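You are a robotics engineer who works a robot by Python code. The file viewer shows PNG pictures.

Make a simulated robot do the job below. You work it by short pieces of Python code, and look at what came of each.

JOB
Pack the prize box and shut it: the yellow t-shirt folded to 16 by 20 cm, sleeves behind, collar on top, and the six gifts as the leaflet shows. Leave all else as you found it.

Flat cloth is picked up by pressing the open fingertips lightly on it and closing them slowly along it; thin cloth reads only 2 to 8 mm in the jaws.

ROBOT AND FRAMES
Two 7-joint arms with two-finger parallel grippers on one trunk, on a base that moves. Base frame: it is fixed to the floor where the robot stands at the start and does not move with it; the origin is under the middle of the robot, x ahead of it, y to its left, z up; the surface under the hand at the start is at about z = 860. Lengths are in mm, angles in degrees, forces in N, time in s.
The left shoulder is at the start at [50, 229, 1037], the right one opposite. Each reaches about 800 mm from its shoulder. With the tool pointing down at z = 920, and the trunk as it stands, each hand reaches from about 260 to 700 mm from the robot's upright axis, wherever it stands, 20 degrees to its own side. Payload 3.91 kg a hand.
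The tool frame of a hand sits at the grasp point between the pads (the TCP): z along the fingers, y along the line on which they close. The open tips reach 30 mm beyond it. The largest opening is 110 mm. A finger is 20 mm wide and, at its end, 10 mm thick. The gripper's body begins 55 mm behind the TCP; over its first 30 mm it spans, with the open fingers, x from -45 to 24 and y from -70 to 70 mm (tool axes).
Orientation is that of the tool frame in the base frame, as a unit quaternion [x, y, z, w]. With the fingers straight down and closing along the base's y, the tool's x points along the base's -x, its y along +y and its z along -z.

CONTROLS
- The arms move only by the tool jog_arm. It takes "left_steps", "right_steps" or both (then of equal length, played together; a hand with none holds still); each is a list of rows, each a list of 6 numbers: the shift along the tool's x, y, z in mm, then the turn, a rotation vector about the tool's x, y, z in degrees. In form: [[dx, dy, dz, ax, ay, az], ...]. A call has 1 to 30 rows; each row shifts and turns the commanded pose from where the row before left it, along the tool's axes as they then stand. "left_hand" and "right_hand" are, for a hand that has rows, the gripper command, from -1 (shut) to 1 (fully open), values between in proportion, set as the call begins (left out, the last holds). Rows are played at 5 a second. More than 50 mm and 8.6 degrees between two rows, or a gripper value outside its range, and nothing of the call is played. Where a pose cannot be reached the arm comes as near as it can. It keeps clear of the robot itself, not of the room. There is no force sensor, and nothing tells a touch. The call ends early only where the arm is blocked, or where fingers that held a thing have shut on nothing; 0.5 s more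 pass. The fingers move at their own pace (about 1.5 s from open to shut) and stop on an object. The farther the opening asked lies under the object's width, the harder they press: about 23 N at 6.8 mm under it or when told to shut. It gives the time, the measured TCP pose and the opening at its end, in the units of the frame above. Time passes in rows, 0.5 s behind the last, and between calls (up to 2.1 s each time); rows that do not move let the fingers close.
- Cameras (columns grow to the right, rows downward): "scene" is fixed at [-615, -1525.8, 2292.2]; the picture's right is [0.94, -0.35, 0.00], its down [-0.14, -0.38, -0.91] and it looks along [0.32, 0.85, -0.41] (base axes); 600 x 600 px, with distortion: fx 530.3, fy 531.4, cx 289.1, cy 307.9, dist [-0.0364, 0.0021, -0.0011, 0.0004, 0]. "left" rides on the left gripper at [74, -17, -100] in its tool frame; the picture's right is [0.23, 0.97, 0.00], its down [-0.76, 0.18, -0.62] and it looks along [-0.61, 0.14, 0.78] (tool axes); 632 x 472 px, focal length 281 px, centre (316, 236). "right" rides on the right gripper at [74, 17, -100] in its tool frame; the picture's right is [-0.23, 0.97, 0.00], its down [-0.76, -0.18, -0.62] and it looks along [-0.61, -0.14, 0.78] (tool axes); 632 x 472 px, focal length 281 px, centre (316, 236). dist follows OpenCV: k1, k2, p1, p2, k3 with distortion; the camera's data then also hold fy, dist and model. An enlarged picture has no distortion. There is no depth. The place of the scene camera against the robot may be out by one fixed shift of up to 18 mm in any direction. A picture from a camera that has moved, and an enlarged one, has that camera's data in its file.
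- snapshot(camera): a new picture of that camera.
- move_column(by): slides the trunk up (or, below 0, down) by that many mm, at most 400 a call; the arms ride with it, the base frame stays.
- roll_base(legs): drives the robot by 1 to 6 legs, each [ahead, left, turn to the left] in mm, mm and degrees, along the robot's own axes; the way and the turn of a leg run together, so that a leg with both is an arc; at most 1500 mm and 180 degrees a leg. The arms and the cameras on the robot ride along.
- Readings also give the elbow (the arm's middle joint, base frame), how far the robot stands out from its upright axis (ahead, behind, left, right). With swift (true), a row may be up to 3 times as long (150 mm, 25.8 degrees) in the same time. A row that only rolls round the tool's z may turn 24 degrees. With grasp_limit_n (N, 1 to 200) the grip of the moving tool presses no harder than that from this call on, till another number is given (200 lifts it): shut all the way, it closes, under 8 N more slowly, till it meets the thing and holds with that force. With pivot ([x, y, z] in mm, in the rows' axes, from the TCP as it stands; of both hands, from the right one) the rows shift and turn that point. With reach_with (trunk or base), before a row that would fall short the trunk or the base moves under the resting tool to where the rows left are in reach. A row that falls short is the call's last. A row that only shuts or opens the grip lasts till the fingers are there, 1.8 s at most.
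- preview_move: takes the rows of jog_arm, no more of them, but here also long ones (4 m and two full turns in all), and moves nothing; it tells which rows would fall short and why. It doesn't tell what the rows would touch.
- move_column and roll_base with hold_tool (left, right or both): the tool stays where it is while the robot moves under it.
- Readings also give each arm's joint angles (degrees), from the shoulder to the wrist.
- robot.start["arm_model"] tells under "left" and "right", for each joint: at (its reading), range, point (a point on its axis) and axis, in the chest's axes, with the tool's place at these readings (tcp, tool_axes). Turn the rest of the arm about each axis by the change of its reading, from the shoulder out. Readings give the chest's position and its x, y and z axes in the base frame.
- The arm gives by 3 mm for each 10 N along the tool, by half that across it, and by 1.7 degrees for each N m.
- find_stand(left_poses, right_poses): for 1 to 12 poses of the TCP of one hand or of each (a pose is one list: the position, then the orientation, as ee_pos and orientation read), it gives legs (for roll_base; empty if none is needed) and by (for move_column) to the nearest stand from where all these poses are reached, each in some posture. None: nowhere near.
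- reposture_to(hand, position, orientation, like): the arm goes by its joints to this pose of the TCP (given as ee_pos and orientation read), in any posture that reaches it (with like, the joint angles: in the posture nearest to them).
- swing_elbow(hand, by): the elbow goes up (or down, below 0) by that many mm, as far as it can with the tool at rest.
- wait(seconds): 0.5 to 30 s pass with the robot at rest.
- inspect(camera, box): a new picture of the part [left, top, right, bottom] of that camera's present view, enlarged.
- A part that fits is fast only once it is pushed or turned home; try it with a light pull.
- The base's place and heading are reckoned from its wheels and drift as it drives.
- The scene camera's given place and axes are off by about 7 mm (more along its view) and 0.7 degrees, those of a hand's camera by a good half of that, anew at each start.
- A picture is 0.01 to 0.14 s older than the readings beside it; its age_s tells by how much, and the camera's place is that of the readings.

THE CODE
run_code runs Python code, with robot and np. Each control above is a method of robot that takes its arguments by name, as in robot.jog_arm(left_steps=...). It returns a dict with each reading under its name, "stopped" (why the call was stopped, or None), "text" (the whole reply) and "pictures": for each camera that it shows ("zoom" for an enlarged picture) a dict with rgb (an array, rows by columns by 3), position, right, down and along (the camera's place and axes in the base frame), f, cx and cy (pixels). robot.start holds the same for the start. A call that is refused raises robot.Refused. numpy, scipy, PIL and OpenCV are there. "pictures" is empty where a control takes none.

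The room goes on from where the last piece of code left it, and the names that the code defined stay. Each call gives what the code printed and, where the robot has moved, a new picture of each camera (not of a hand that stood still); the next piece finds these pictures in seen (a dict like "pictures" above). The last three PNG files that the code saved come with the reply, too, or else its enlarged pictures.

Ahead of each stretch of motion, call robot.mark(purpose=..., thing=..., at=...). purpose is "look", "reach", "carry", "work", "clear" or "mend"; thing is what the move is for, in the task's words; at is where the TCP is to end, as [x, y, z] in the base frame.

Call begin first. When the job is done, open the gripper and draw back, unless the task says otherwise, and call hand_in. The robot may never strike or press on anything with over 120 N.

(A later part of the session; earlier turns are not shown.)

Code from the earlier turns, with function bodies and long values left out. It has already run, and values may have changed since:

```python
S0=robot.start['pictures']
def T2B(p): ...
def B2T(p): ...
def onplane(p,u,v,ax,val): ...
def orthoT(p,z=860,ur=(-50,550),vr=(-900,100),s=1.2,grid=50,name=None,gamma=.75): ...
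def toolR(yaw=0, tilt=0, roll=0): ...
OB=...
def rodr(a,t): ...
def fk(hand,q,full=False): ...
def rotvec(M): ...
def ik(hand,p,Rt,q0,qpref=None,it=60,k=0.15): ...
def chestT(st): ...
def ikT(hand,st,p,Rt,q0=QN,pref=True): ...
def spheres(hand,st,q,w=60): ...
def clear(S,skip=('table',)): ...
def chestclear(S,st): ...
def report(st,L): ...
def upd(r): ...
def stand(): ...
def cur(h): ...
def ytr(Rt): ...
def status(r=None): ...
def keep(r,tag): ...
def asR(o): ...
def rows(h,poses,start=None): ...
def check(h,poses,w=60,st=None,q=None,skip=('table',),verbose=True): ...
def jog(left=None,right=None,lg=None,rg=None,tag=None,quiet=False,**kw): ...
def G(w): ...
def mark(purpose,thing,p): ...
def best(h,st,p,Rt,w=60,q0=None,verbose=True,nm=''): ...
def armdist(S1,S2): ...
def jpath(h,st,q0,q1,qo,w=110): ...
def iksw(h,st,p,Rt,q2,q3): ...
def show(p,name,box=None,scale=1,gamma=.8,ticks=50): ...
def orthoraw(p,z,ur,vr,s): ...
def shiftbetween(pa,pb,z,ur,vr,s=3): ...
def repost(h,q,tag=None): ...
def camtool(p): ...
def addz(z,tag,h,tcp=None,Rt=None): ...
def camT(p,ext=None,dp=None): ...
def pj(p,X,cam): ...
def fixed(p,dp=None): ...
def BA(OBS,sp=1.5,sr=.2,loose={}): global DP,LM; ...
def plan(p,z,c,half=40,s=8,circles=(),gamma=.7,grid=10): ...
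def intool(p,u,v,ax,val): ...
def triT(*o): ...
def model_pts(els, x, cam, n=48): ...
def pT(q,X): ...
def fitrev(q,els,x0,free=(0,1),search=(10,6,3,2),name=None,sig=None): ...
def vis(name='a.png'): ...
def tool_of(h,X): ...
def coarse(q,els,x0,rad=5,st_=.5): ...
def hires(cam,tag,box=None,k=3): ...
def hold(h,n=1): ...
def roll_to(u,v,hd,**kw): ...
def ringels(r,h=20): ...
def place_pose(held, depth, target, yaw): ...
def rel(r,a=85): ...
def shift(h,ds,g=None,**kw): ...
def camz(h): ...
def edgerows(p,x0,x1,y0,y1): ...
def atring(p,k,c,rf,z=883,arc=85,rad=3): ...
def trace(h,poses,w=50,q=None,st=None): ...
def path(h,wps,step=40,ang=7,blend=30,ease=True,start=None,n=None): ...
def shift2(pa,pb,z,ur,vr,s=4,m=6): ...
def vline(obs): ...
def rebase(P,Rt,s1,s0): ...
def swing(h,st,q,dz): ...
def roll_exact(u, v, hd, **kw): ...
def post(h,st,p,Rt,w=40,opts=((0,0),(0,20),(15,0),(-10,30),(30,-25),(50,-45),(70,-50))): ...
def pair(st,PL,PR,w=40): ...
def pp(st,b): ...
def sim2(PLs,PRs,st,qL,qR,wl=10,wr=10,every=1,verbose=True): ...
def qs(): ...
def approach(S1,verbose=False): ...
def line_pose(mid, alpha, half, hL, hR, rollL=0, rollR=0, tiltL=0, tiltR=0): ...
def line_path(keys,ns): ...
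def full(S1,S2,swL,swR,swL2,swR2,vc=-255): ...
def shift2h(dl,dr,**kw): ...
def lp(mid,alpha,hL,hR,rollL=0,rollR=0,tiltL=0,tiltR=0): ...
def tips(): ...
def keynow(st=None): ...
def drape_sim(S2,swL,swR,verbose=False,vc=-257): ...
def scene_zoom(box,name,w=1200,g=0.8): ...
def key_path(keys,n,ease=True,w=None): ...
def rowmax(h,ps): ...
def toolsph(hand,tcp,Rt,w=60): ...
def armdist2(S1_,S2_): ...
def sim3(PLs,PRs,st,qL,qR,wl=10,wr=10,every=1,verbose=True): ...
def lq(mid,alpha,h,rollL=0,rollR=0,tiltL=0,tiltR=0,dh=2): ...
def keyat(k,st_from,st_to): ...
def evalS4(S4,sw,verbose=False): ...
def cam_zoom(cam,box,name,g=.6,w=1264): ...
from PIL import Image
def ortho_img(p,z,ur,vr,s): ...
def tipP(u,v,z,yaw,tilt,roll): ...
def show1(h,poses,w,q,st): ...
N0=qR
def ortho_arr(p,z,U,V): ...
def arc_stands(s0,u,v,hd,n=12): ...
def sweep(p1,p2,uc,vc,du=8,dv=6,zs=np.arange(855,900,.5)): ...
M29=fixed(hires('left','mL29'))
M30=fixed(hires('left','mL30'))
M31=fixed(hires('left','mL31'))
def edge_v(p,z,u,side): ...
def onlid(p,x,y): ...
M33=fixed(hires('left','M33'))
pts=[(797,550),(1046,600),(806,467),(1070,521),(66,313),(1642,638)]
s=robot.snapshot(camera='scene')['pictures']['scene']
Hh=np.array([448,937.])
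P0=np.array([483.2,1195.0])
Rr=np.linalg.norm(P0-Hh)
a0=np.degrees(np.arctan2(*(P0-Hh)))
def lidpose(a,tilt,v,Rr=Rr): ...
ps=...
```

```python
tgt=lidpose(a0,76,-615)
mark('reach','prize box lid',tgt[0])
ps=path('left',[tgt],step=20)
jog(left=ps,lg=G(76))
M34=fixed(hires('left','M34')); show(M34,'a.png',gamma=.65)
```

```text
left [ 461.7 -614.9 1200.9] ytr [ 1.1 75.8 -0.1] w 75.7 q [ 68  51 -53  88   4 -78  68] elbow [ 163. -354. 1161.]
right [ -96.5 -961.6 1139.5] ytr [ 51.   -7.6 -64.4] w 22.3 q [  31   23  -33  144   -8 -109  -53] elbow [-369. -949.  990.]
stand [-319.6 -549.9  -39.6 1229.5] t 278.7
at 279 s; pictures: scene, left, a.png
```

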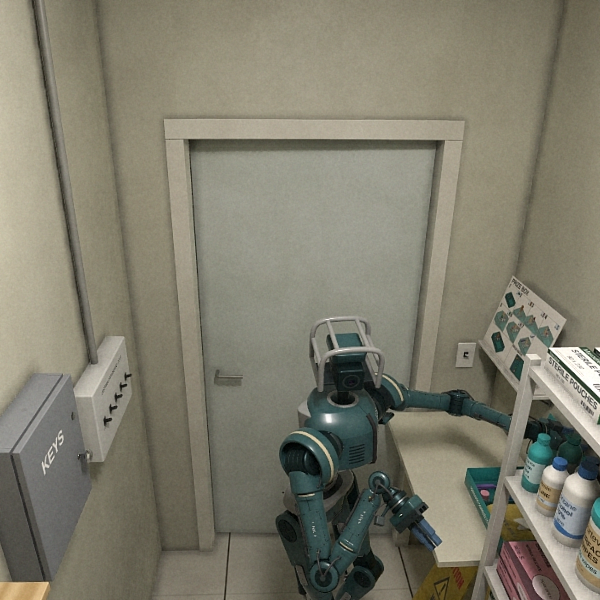

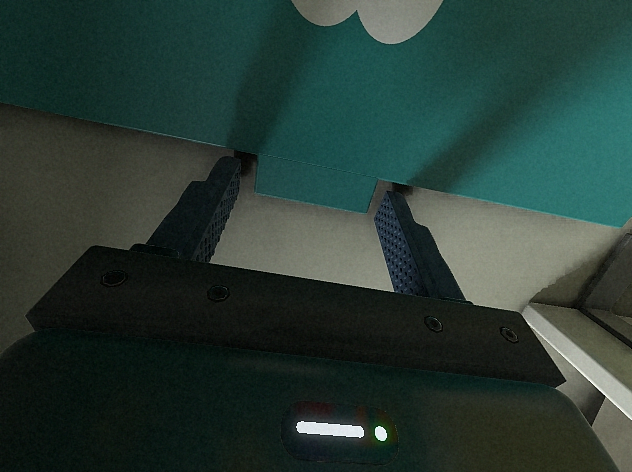

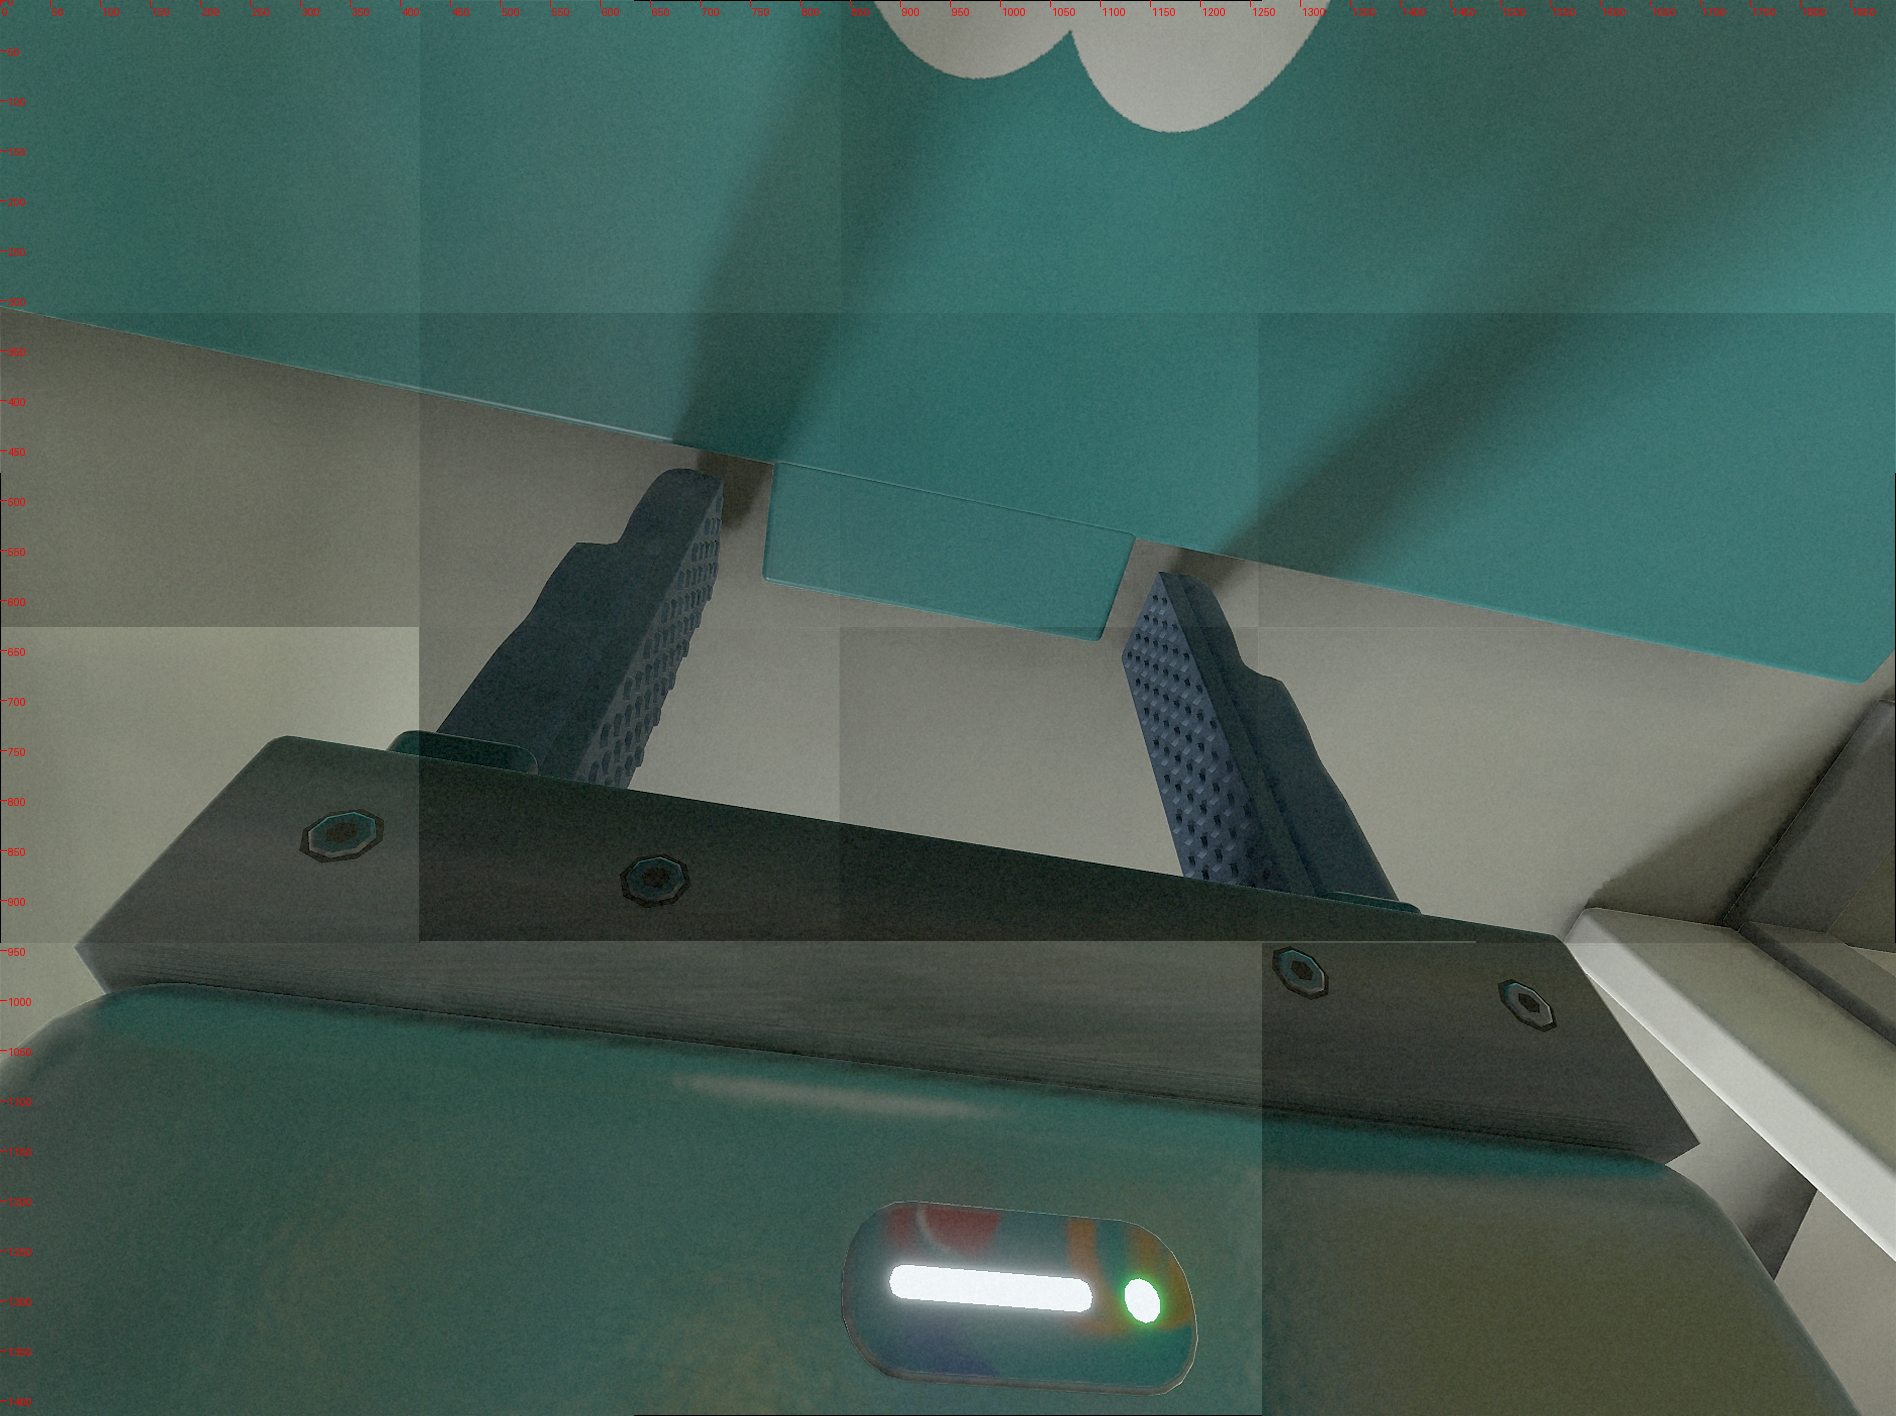

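```python
p34=[(763,578),(1100,641),(776,462),(1136,537),(1868,683)]
for a,b in zip(pts[:4]+[pts[5]],p34): print(triT((M33,*a),(M34,*b)))
print('wall',triT((M33,1453,826),(M34,1588,907)),triT((M33,1580,843),(M34,1735,926)),triT((M33,1683,657),(M34,1885,700)))
print(B2T(M34['position']))
# fingertip corners as seen
p,Rt=cur('left')
for sy in (-1,1):
    for sx in (-1,1):
        X=p+Rt@np.array([sx*10,sy*75.7/2,30]); d=T2B(X)-M34['position']; print(X.round(1),(M34['cx']+M34['f']*(d@M34['right'])/(d@M34['along'])).round(),(M34['cy']+M34['f']*(d@M34['down'])/(d@M34['along'])).round())
for uu in (480,484,488,492):
    t=[onplane(M34,*p,0,uu).round(1) for p in p34[:4]]; print(uu,t,np.linalg.norm(t[2]-t[3]).round(1))
z=scene_zoom((530,400,600,470),'b.png')
```

```text
(array([ 485.8, -644.3, 1199.8]), array([0.2, 0.2]))
(array([ 481.3, -585.5, 1198.2]), array([0.2, 0.2]))
(array([ 460.1, -643. , 1175.9]), array([0.3, 0.3]))
(array([ 478.2, -586. , 1178.7]), array([0.1, 0.1]))
(array([ 475.4, -442.6, 1176.2]), array([0.2, 0.2]))
wall (array([ 493.3, -446.5, 1243.6]), array([0.3, 0.3])) (array([ 494.2, -403.9, 1242.6]), array([0.1, 0.1])) (array([ 493.9, -408.8, 1182. ]), array([0.2, 0.2]))
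[ 344.84 -633.   1155.31]
[ 494.  -652.2 1203.3] 723.0 576.0
[ 489.1 -652.3 1183.9] 730.0 472.0
[ 492.5 -576.5 1203.1] 1122.0 654.0
[ 487.6 -576.6 1183.8] 1162.0 564.0
480 [array([ 480. , -644. , 1197.8]), array([ 480. , -585.9, 1197.5]), array([ 480. , -644.5, 1179.2]), array([ 480. , -585.4, 1178.8])] 59.1
484 [array([ 484. , -644.3, 1199.1]), array([ 484. , -584.5, 1198.8]), array([ 484. , -644.8, 1179.9]), array([ 484. , -584. , 1179.5])] 60.8
488 [array([ 488. , -644.6, 1200.4]), array([ 488. , -583.1, 1200. ]), array([ 488. , -645.1, 1180.6]), array([ 488. , -582.6, 1180.2])] 62.5
492 [array([ 492. , -645. , 1201.6]), array([ 492. , -581.7, 1201.3]), array([ 492. , -645.5, 1181.3]), array([ 492. , -581.2, 1180.9])] 64.3
at 279 s; pictures: b.png
```

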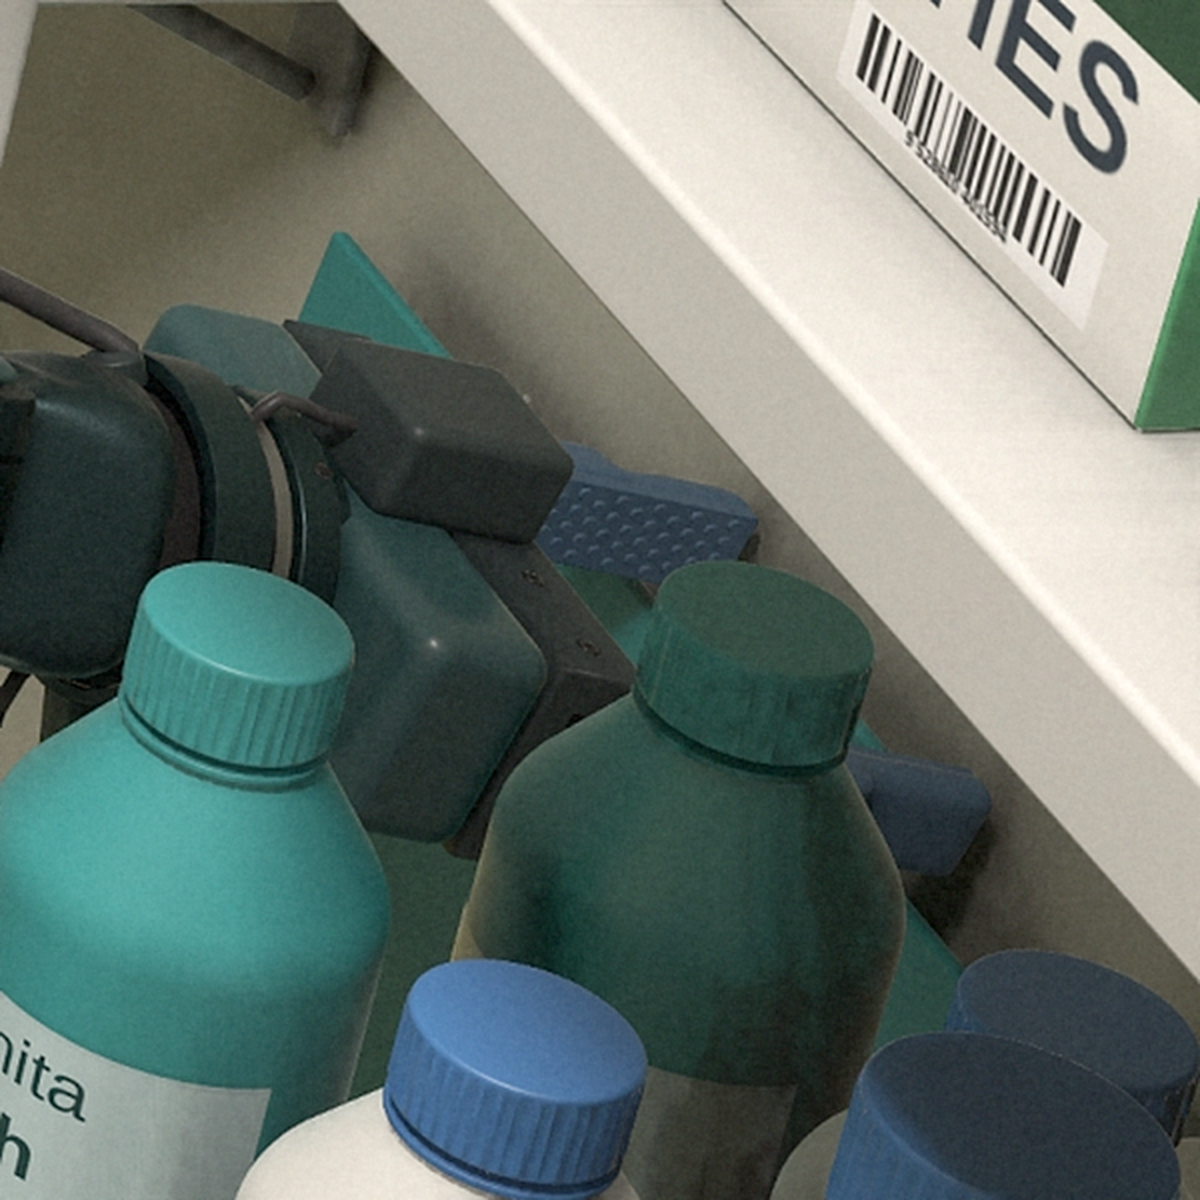

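```python
mark('work','prize box lid',cur('left')[0])
r=upd(robot.jog_arm(left_steps=[[0]*6],left_hand=-1,grasp_limit_n=7)); status(r)
def arc(a_from,a_to,n,tl,ease=(True,True)):
    i=np.arange(n); w=np.minimum(1,np.minimum(.35+.22*i if ease[0] else 1,.25+.19*(n-1-i) if ease[1] else 1)); A=a_from+(a_to-a_from)*np.cumsum(w)/w.sum()
    return [lidpose(a,np.interp(a,*tl),-615,Rr+np.interp(a,[-60,0],[1.0,0])) for a in A]
TL=[[-90,-50,a0],[40,45,76]]
ps=arc(a0,-88.5,22,TL); print(rowmax(rows('left',ps)) if False else '')
print(robot.preview_move(left_steps=rows('left',ps))['text'])
```

```text
left [ 461.6 -615.  1200.4] ytr [ 1.1 75.8 -0.1] w 59.8 q [ 67  51 -53  88   4 -78  68] elbow [ 163. -354. 1160.]
right [ -96.6 -961.4 1139.6] ytr [ 51.   -7.6 -64.4] w 22.3 q [  31   23  -33  144   -8 -109  -53] elbow [-369. -949.  990.]
stand [-319.7 -549.6  -39.5 1229.5] t 280.3

every row is in reach
at 280 s; pictures: scene, left
```

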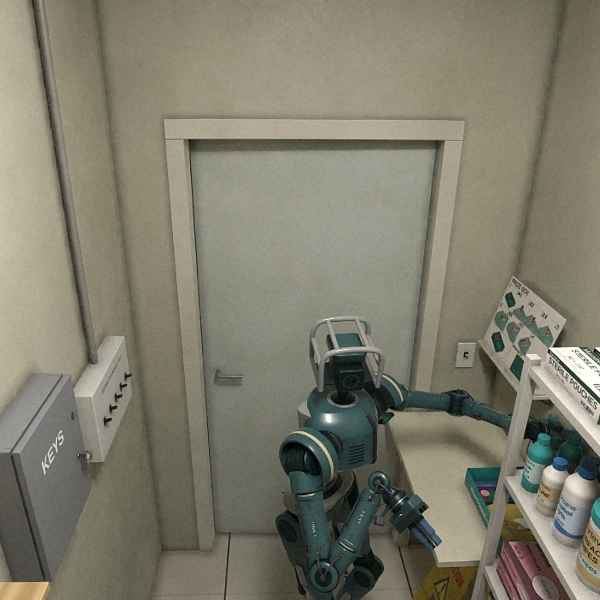

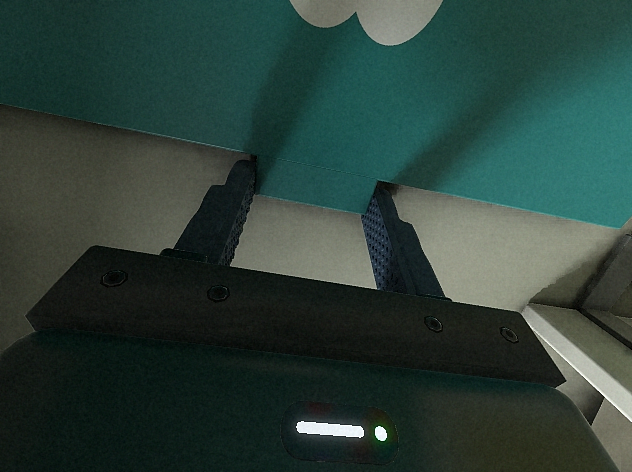

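```python
ps=arc(a0,-50,14,TL)
mark('work','prize box lid',ps[-1][0])
jog(left=ps)
M35=fixed(hires('left','M35')); show(M35,'a.png',gamma=.65)
```

```text
left [ 230.9 -619.8 1120.4] ytr [ 0.7 45.1 -0. ] w 60.0 q [  69   53  -60  125   39 -115   90] elbow [ 162. -342. 1166.]
right [ -96.4 -961.9 1139.3] ytr [ 51.   -7.6 -64.4] w 22.3 q [  32   23  -33  144   -8 -109  -53] elbow [-368. -948.  990.]
stand [-319.4 -550.3  -39.6 1228.8] t 283.6
at 284 s; pictures: scene, left, a.png
```

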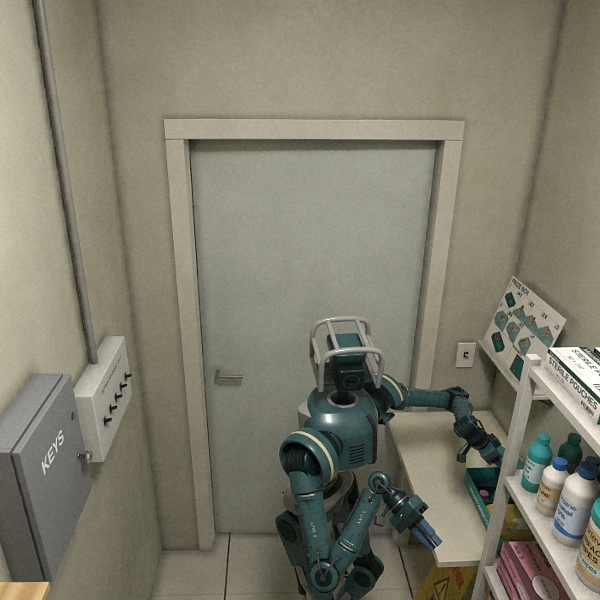

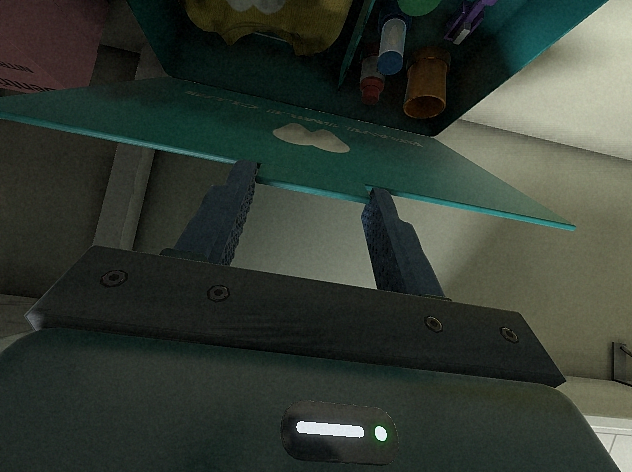

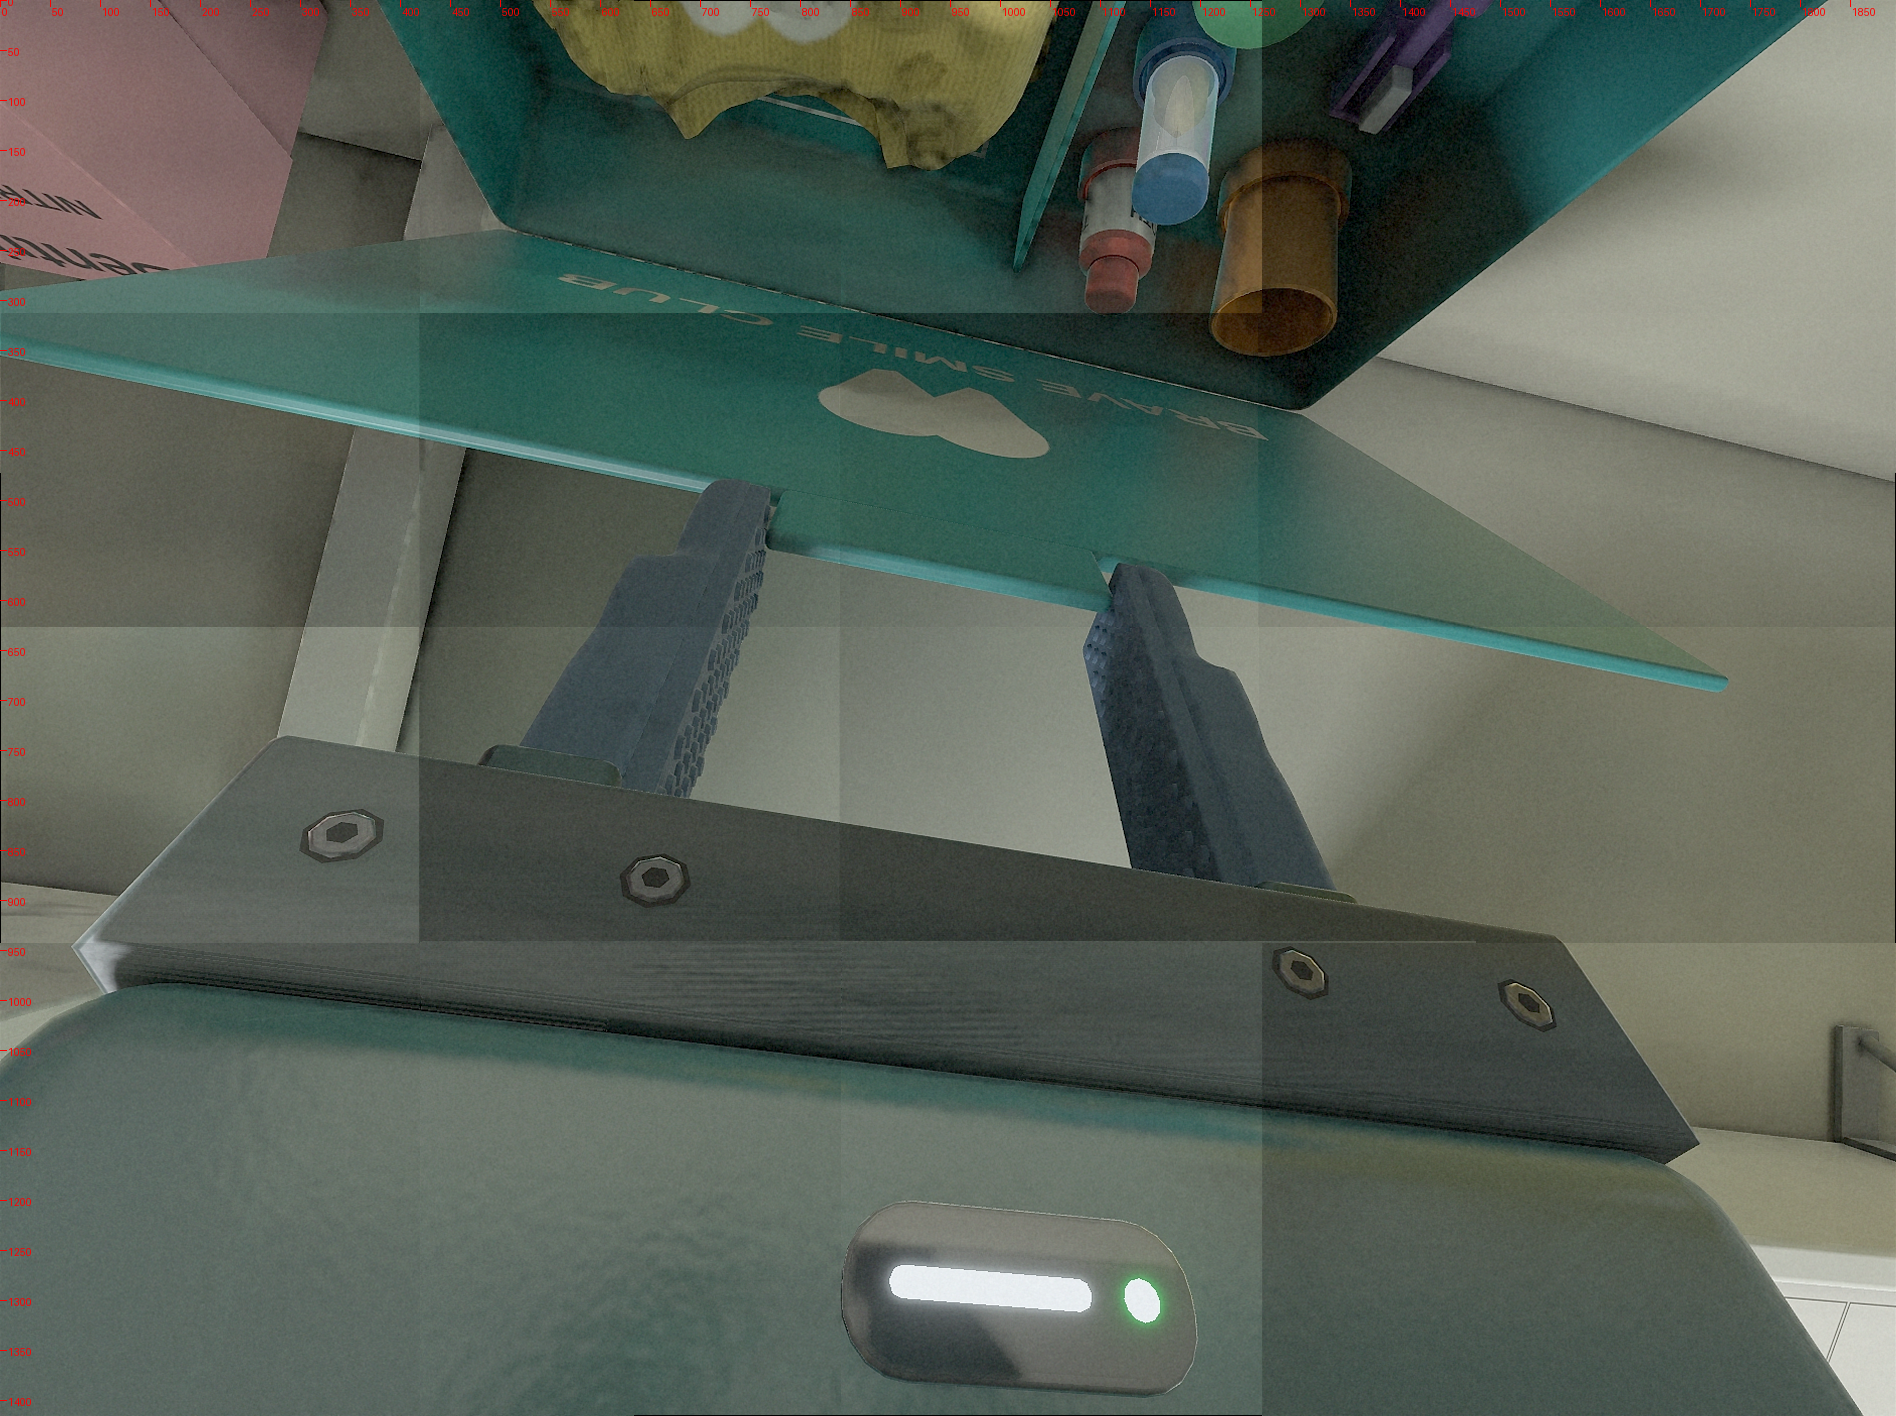

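```python
p,Rt=cur('left')
for px,vv in (((770,538),p[1]-30),((1108,603),p[1]+30),((785,492),p[1]-30),((1093,552),p[1]+30)):
    X=onplane(M35,*px,1,vv); print(X.round(1),(Rt.T@(X-p)).round(1),np.linalg.norm(X[[0,2]]-Hh).round(1),np.degrees(np.arctan2(*(X[[0,2]]-Hh))).round(1))
print(onplane(M35,505,229,2,937),onplane(M35,1305,410,2,937))
show(M35,'a.png',box=[1020,500,1220,720],scale=6,gamma=.55,ticks=20)
show(M35,'b.png',box=[660,440,860,640],scale=6,gamma=.55,ticks=20)
```

```text
[ 253.5 -649.8 1098.8] [ -0.4 -30.3  31. ] 253.0 -50.2
[ 246.6 -589.8 1099.8] [ 3.2 29.8 25.9] 259.0 -51.0
[ 266.1 -649.8 1085.8] [ -0.  -30.4  49.1] 235.0 -50.7
[ 259.8 -589.8 1086.6] [ 3.3 29.6 44.6] 240.4 -51.5
[ 457.23 -794.59  937.  ] [ 440.84 -445.35  937.  ]
at 284 s; pictures: a.png, b.png
```

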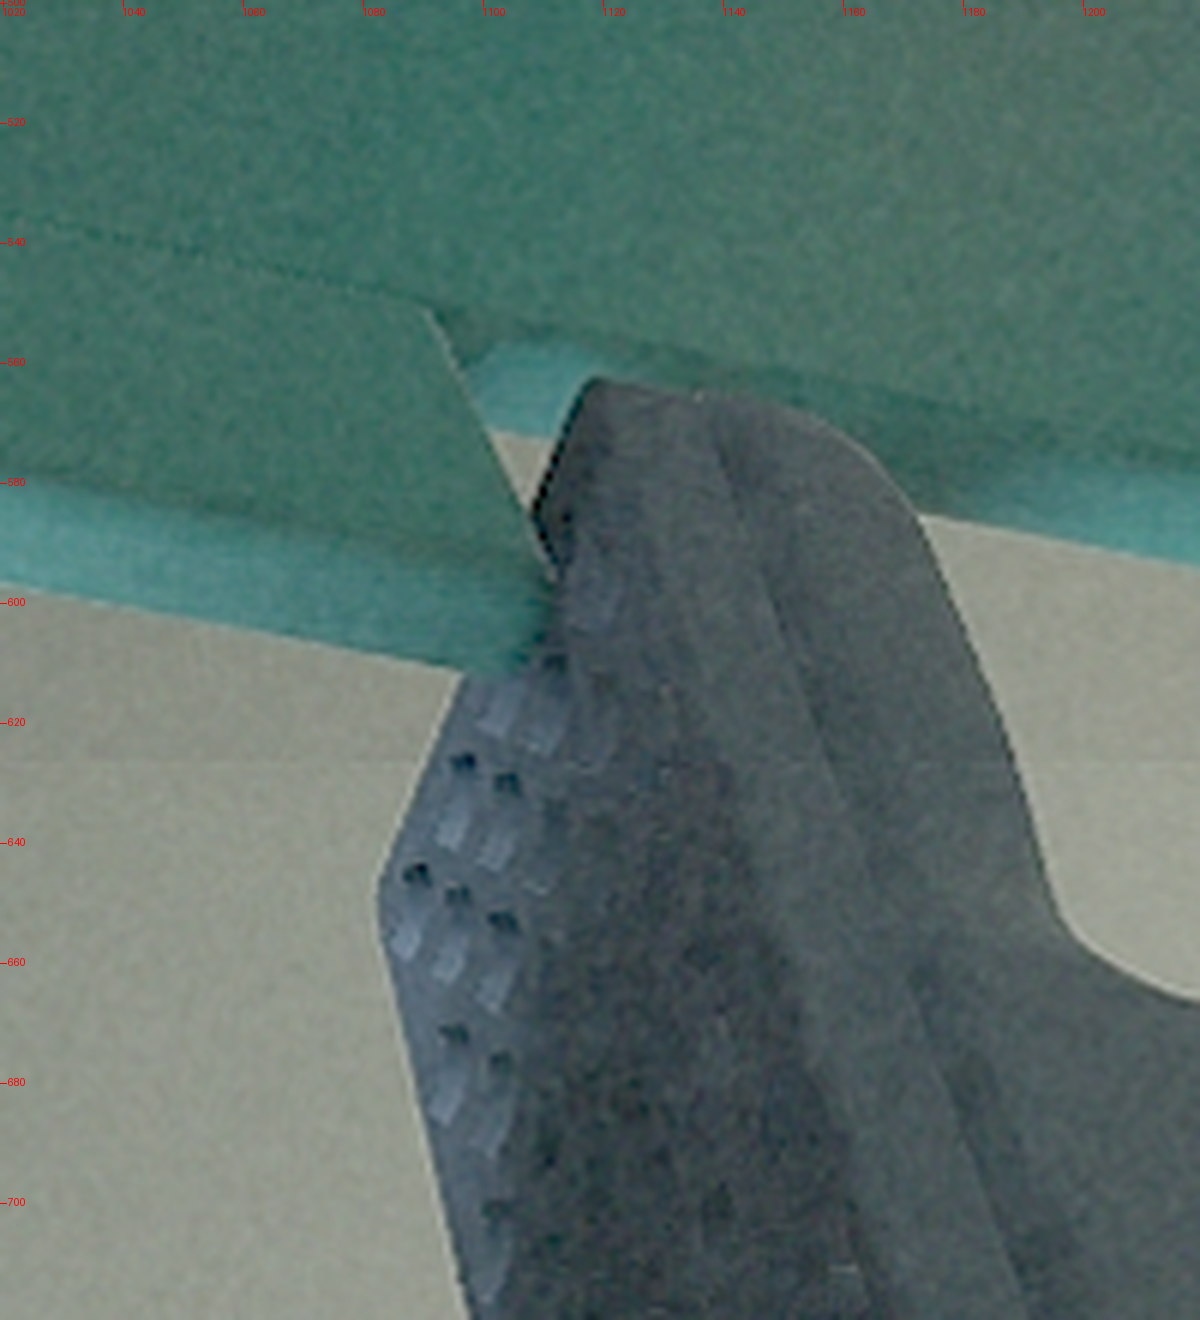

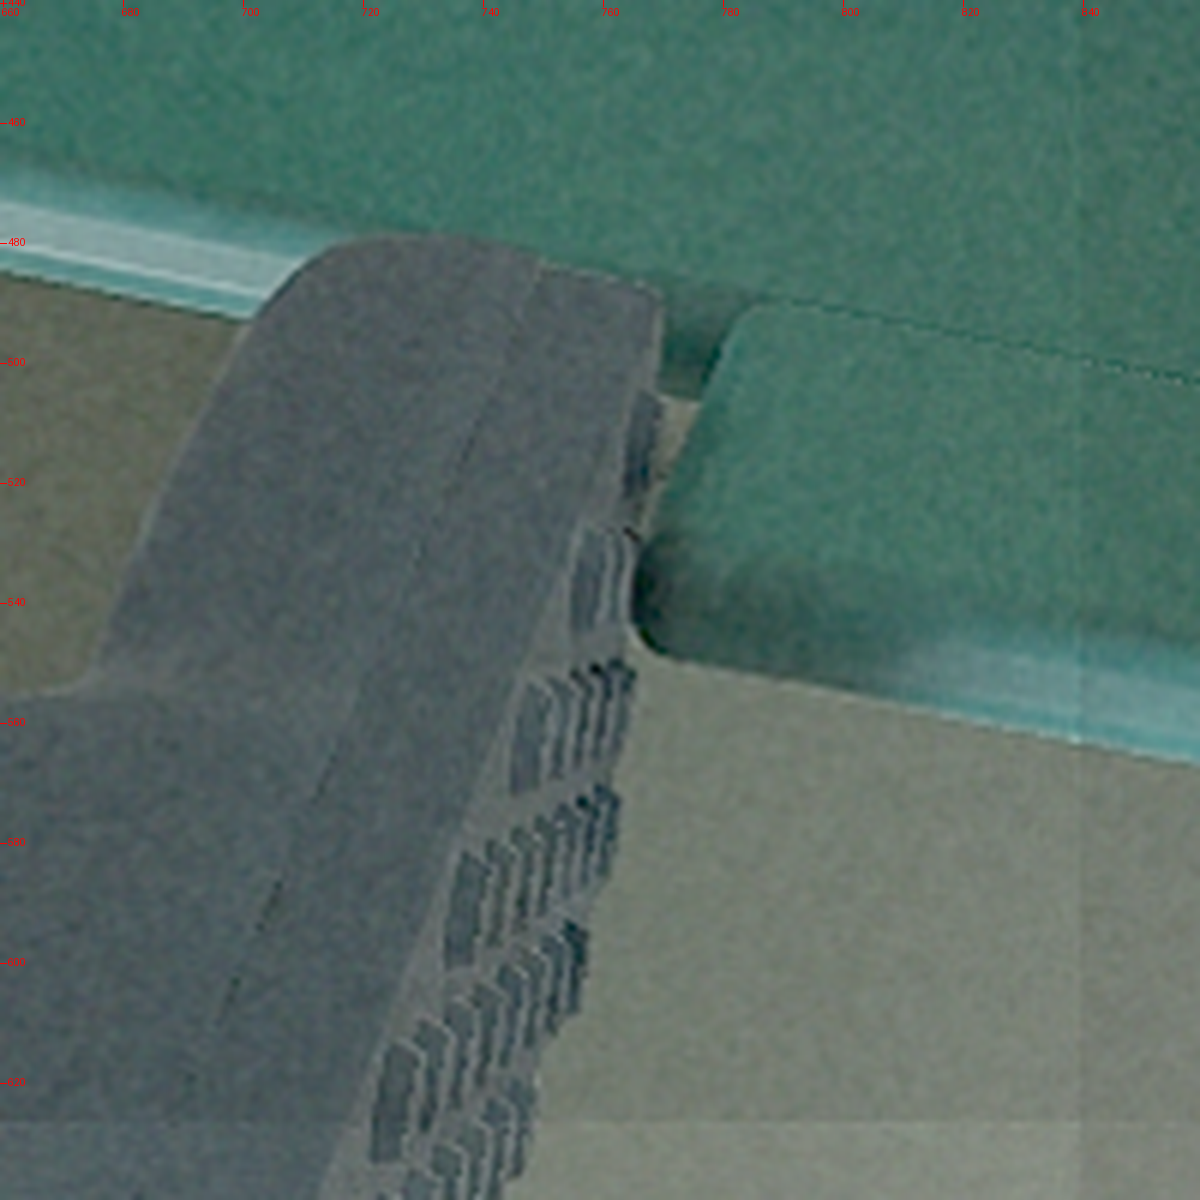

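```python
def lp(a,tilt,zz):
    Rt=toolR(1,tilt,0); P=np.array([448+258.5*np.sin(np.radians(a)),0,937+258.5*np.cos(np.radians(a))]); P[1]=-615+(P[0]-483)*.02
    return (P-zz*Rt[:,2]-3*Rt[:,0],Rt)
n=12; i=np.arange(n); w=np.minimum(1,np.minimum(.35+.22*i,.2+.18*(n-1-i))); A=-50.8+(-89.6+50.8)*np.cumsum(w)/w.sum()
ps=[lp(a,np.interp(a,[-90,-51],[43,45]),np.interp(a,[-62,-51],[22,25.5])) for a in A]
print(cur('left')[0],lp(-50.8,45,25.5)[0],ps[-1][0])
mark('work','prize box lid',ps[-1][0])
jog(left=ps)
M36=fixed(hires('left','M36')); show(M36,'a.png',gamma=.65)
```

```text
[ 230.9  -619.79 1120.4 ] [ 231.77 -619.98 1120.53] [ 176.69 -621.09  956.94]
left [ 177.2 -621.   961.8] ytr [ 1.2 43.3 -0.2] w 59.8 q [  54   51  -77  126   22 -106  107] elbow [ 143. -338. 1108.]
right [ -96.9 -961.6 1140.1] ytr [ 51.   -7.6 -64.4] w 22.3 q [  31   23  -33  144   -8 -109  -53] elbow [-368. -948.  990.]
stand [-320.3 -549.8  -39.5 1229.7] t 286.3
at 286 s; pictures: scene, left, a.png
```

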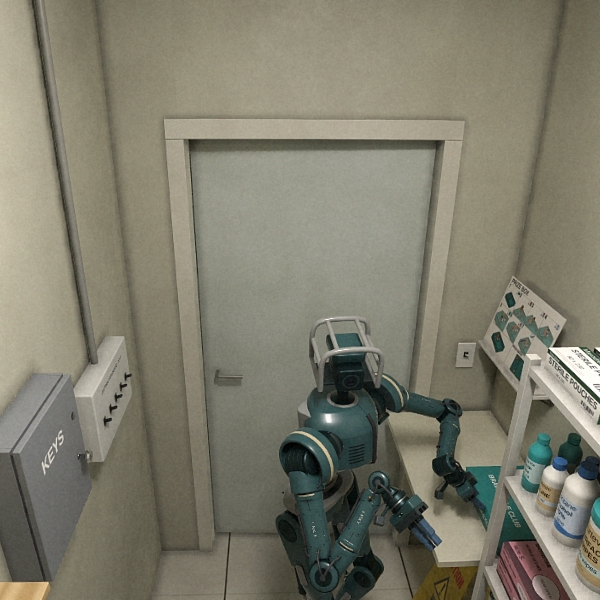

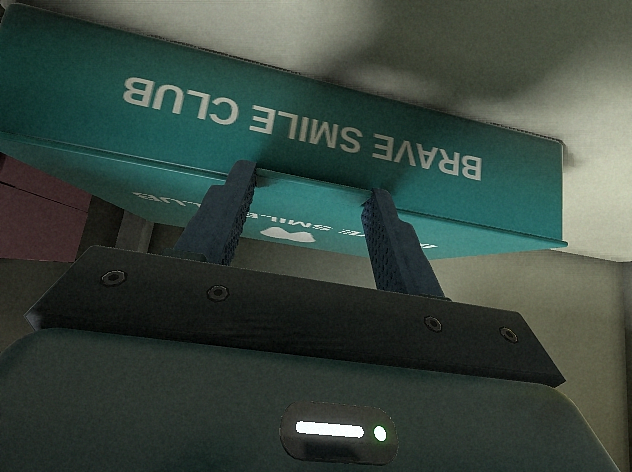

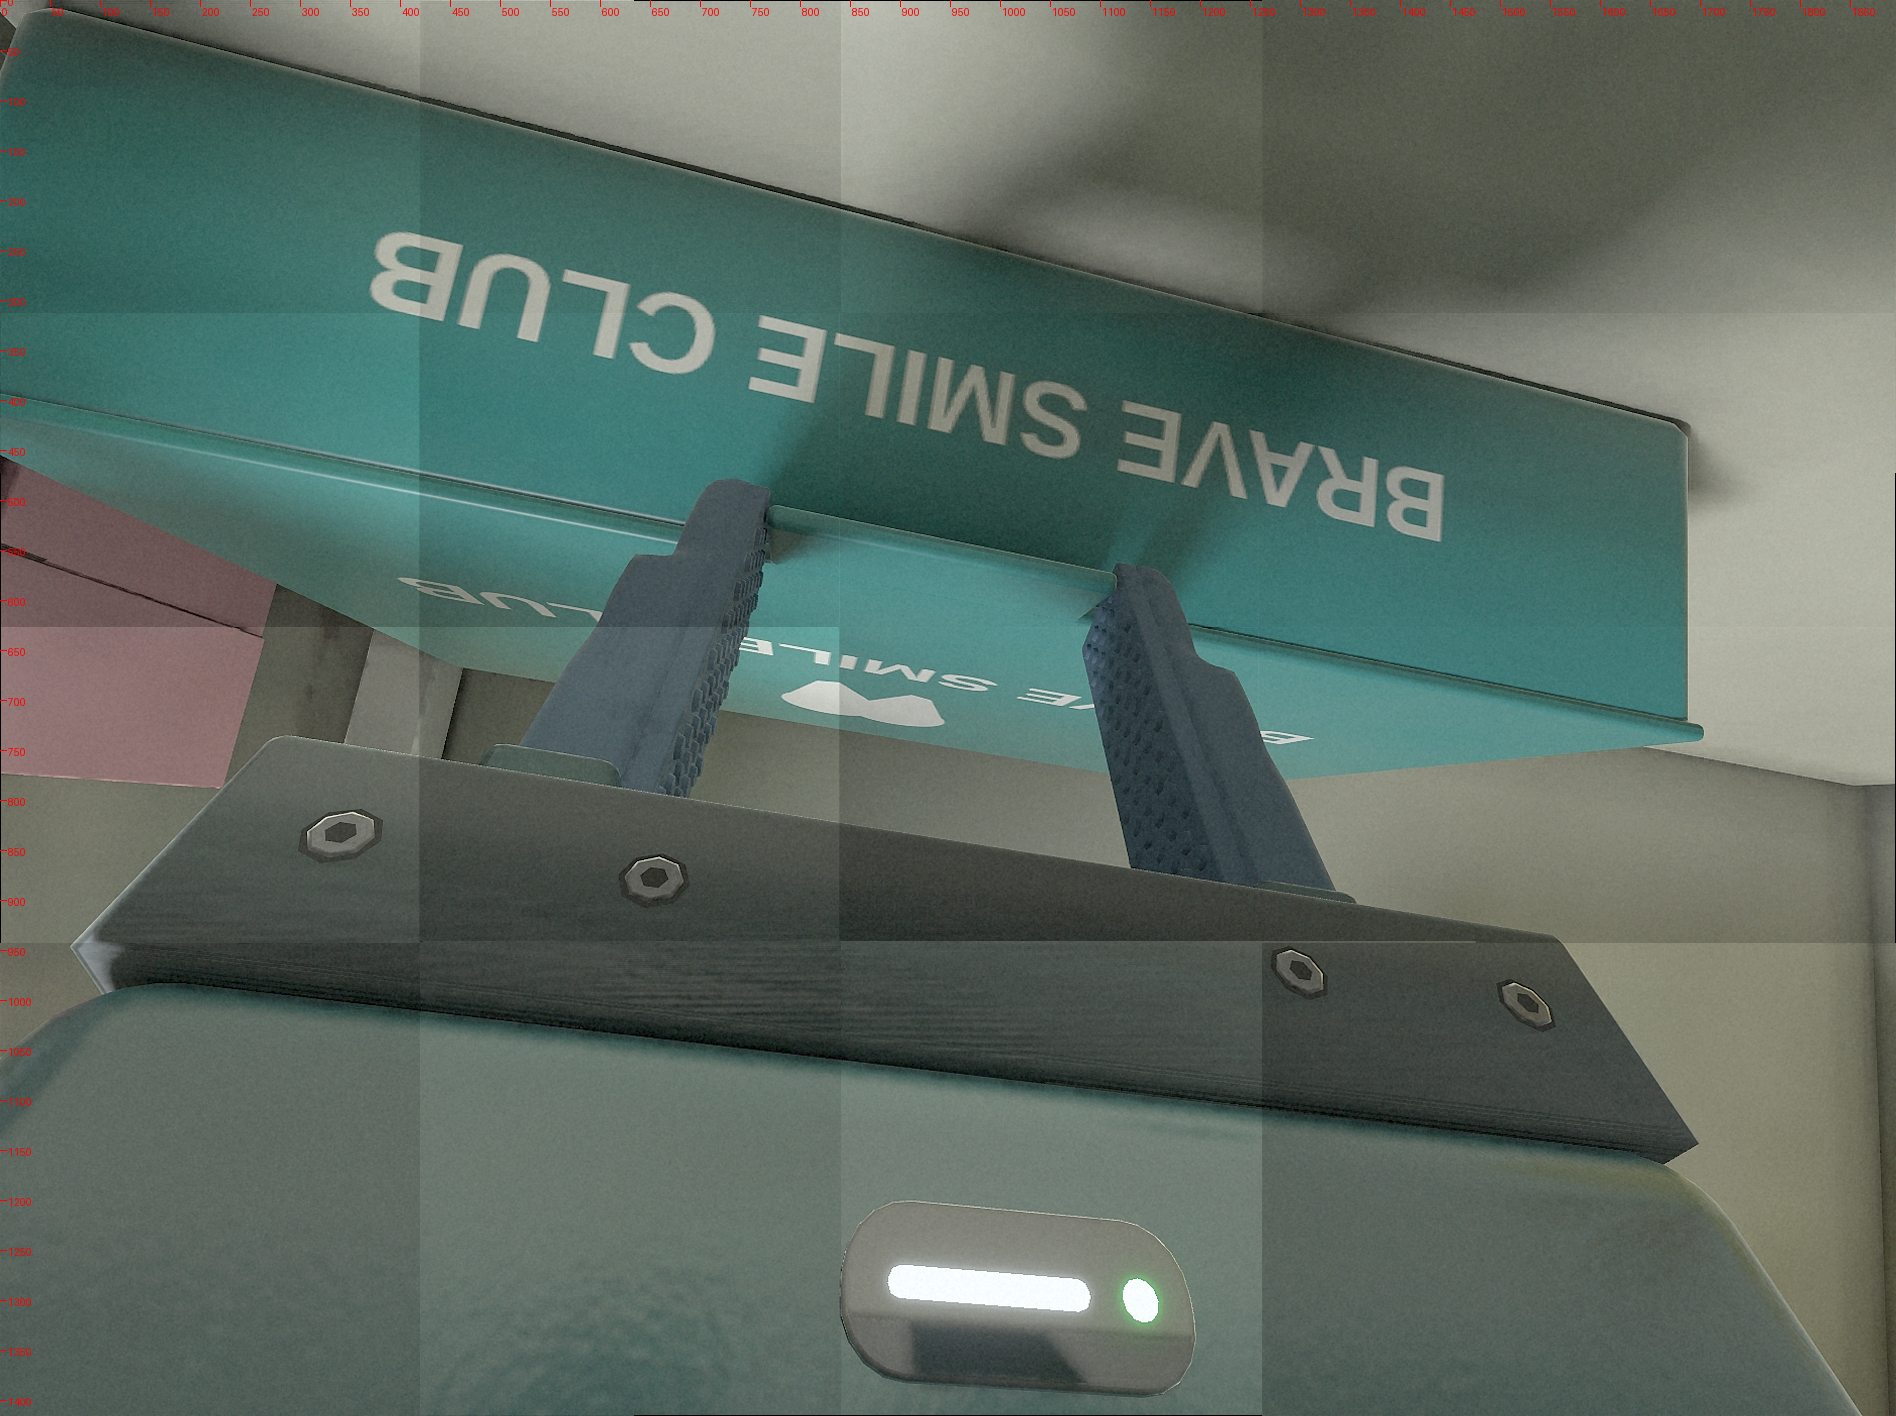

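```python
s=robot.snapshot(camera='scene')['pictures']['scene']
a=S0['scene']['rgb']; b=s['rgb']
def crop(im,box,k): return Image.fromarray(im[box[1]:box[3],box[0]:box[2]]).resize(((box[2]-box[0])*k,(box[3]-box[1])*k),Image.LANCZOS)
box=(150,330,290,600); I=Image.new('RGB',(140*5*2,270*5)); I.paste(crop(a,box,5),(0,0)); I.paste(crop(b,box,5),(700,0)); I.save('a.png')
Z1=scene_zoom((180,340,260,420),'b.png')
Z2=scene_zoom((150,490,260,600),'c.png')
print(OB); print(B2T(s['position']))
```

```text
{'back': ([488, -2000, 0], [700, 200, 2500]), 'left': ([190, 26, 0], [700, 200, 2500]), 'frame': ([122, 12, 0], [192, 200, 2500]), 'door': ([-900, 68, 0], [125, 200, 2500]), 'switch': ([294, -12, 1085], [378, 22, 1215]), 'ledge': ([346, -495, 1240], [495, -5, 1278]), 'card': ([352, -470, 1278], [495, -10, 1400]), 'table': ([0, -812, 838], [492, 2, 860]), 'lid1': ([443, -802, 930], [495, -450, 1010]), 'lid2': ([458, -802, 1010], [495, -450, 1090]), 'lid3': ([472, -802, 1090], [495, -450, 1170]), 'brL': ([420, -82, 1180], [495, -50, 1250]), 'brR': ([420, -455, 1180], [495, -410, 1250]), 'card2': ([410, -470, 1400], [495, -10, 1540]), 'post': ([141, -855, 0], [182, -808, 1650]), 'board': ([144, -1700, 1215], [501, -810, 1247]), 'pink': ([144, -1690, 0], [501, -812, 975]), 'bottles': ([156, -1690, 1250], [501, -828, 1650]), 'post2': ([458, -855, 0], [501, -808, 1650]), 'rackin': ([144, -1690, 0], [501, -860, 1650]), 'boxF': ([204, -799, 860], [210, -450, 937]), 'boxR': ([210, -791, 860], [451, -785, 937]), 'gifts': ([210, -590, 860], [445, -450, 925])}
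[ -514.72 -2019.43  2292.2 ]
at 286 s; pictures: a.png, b.png, c.png
```

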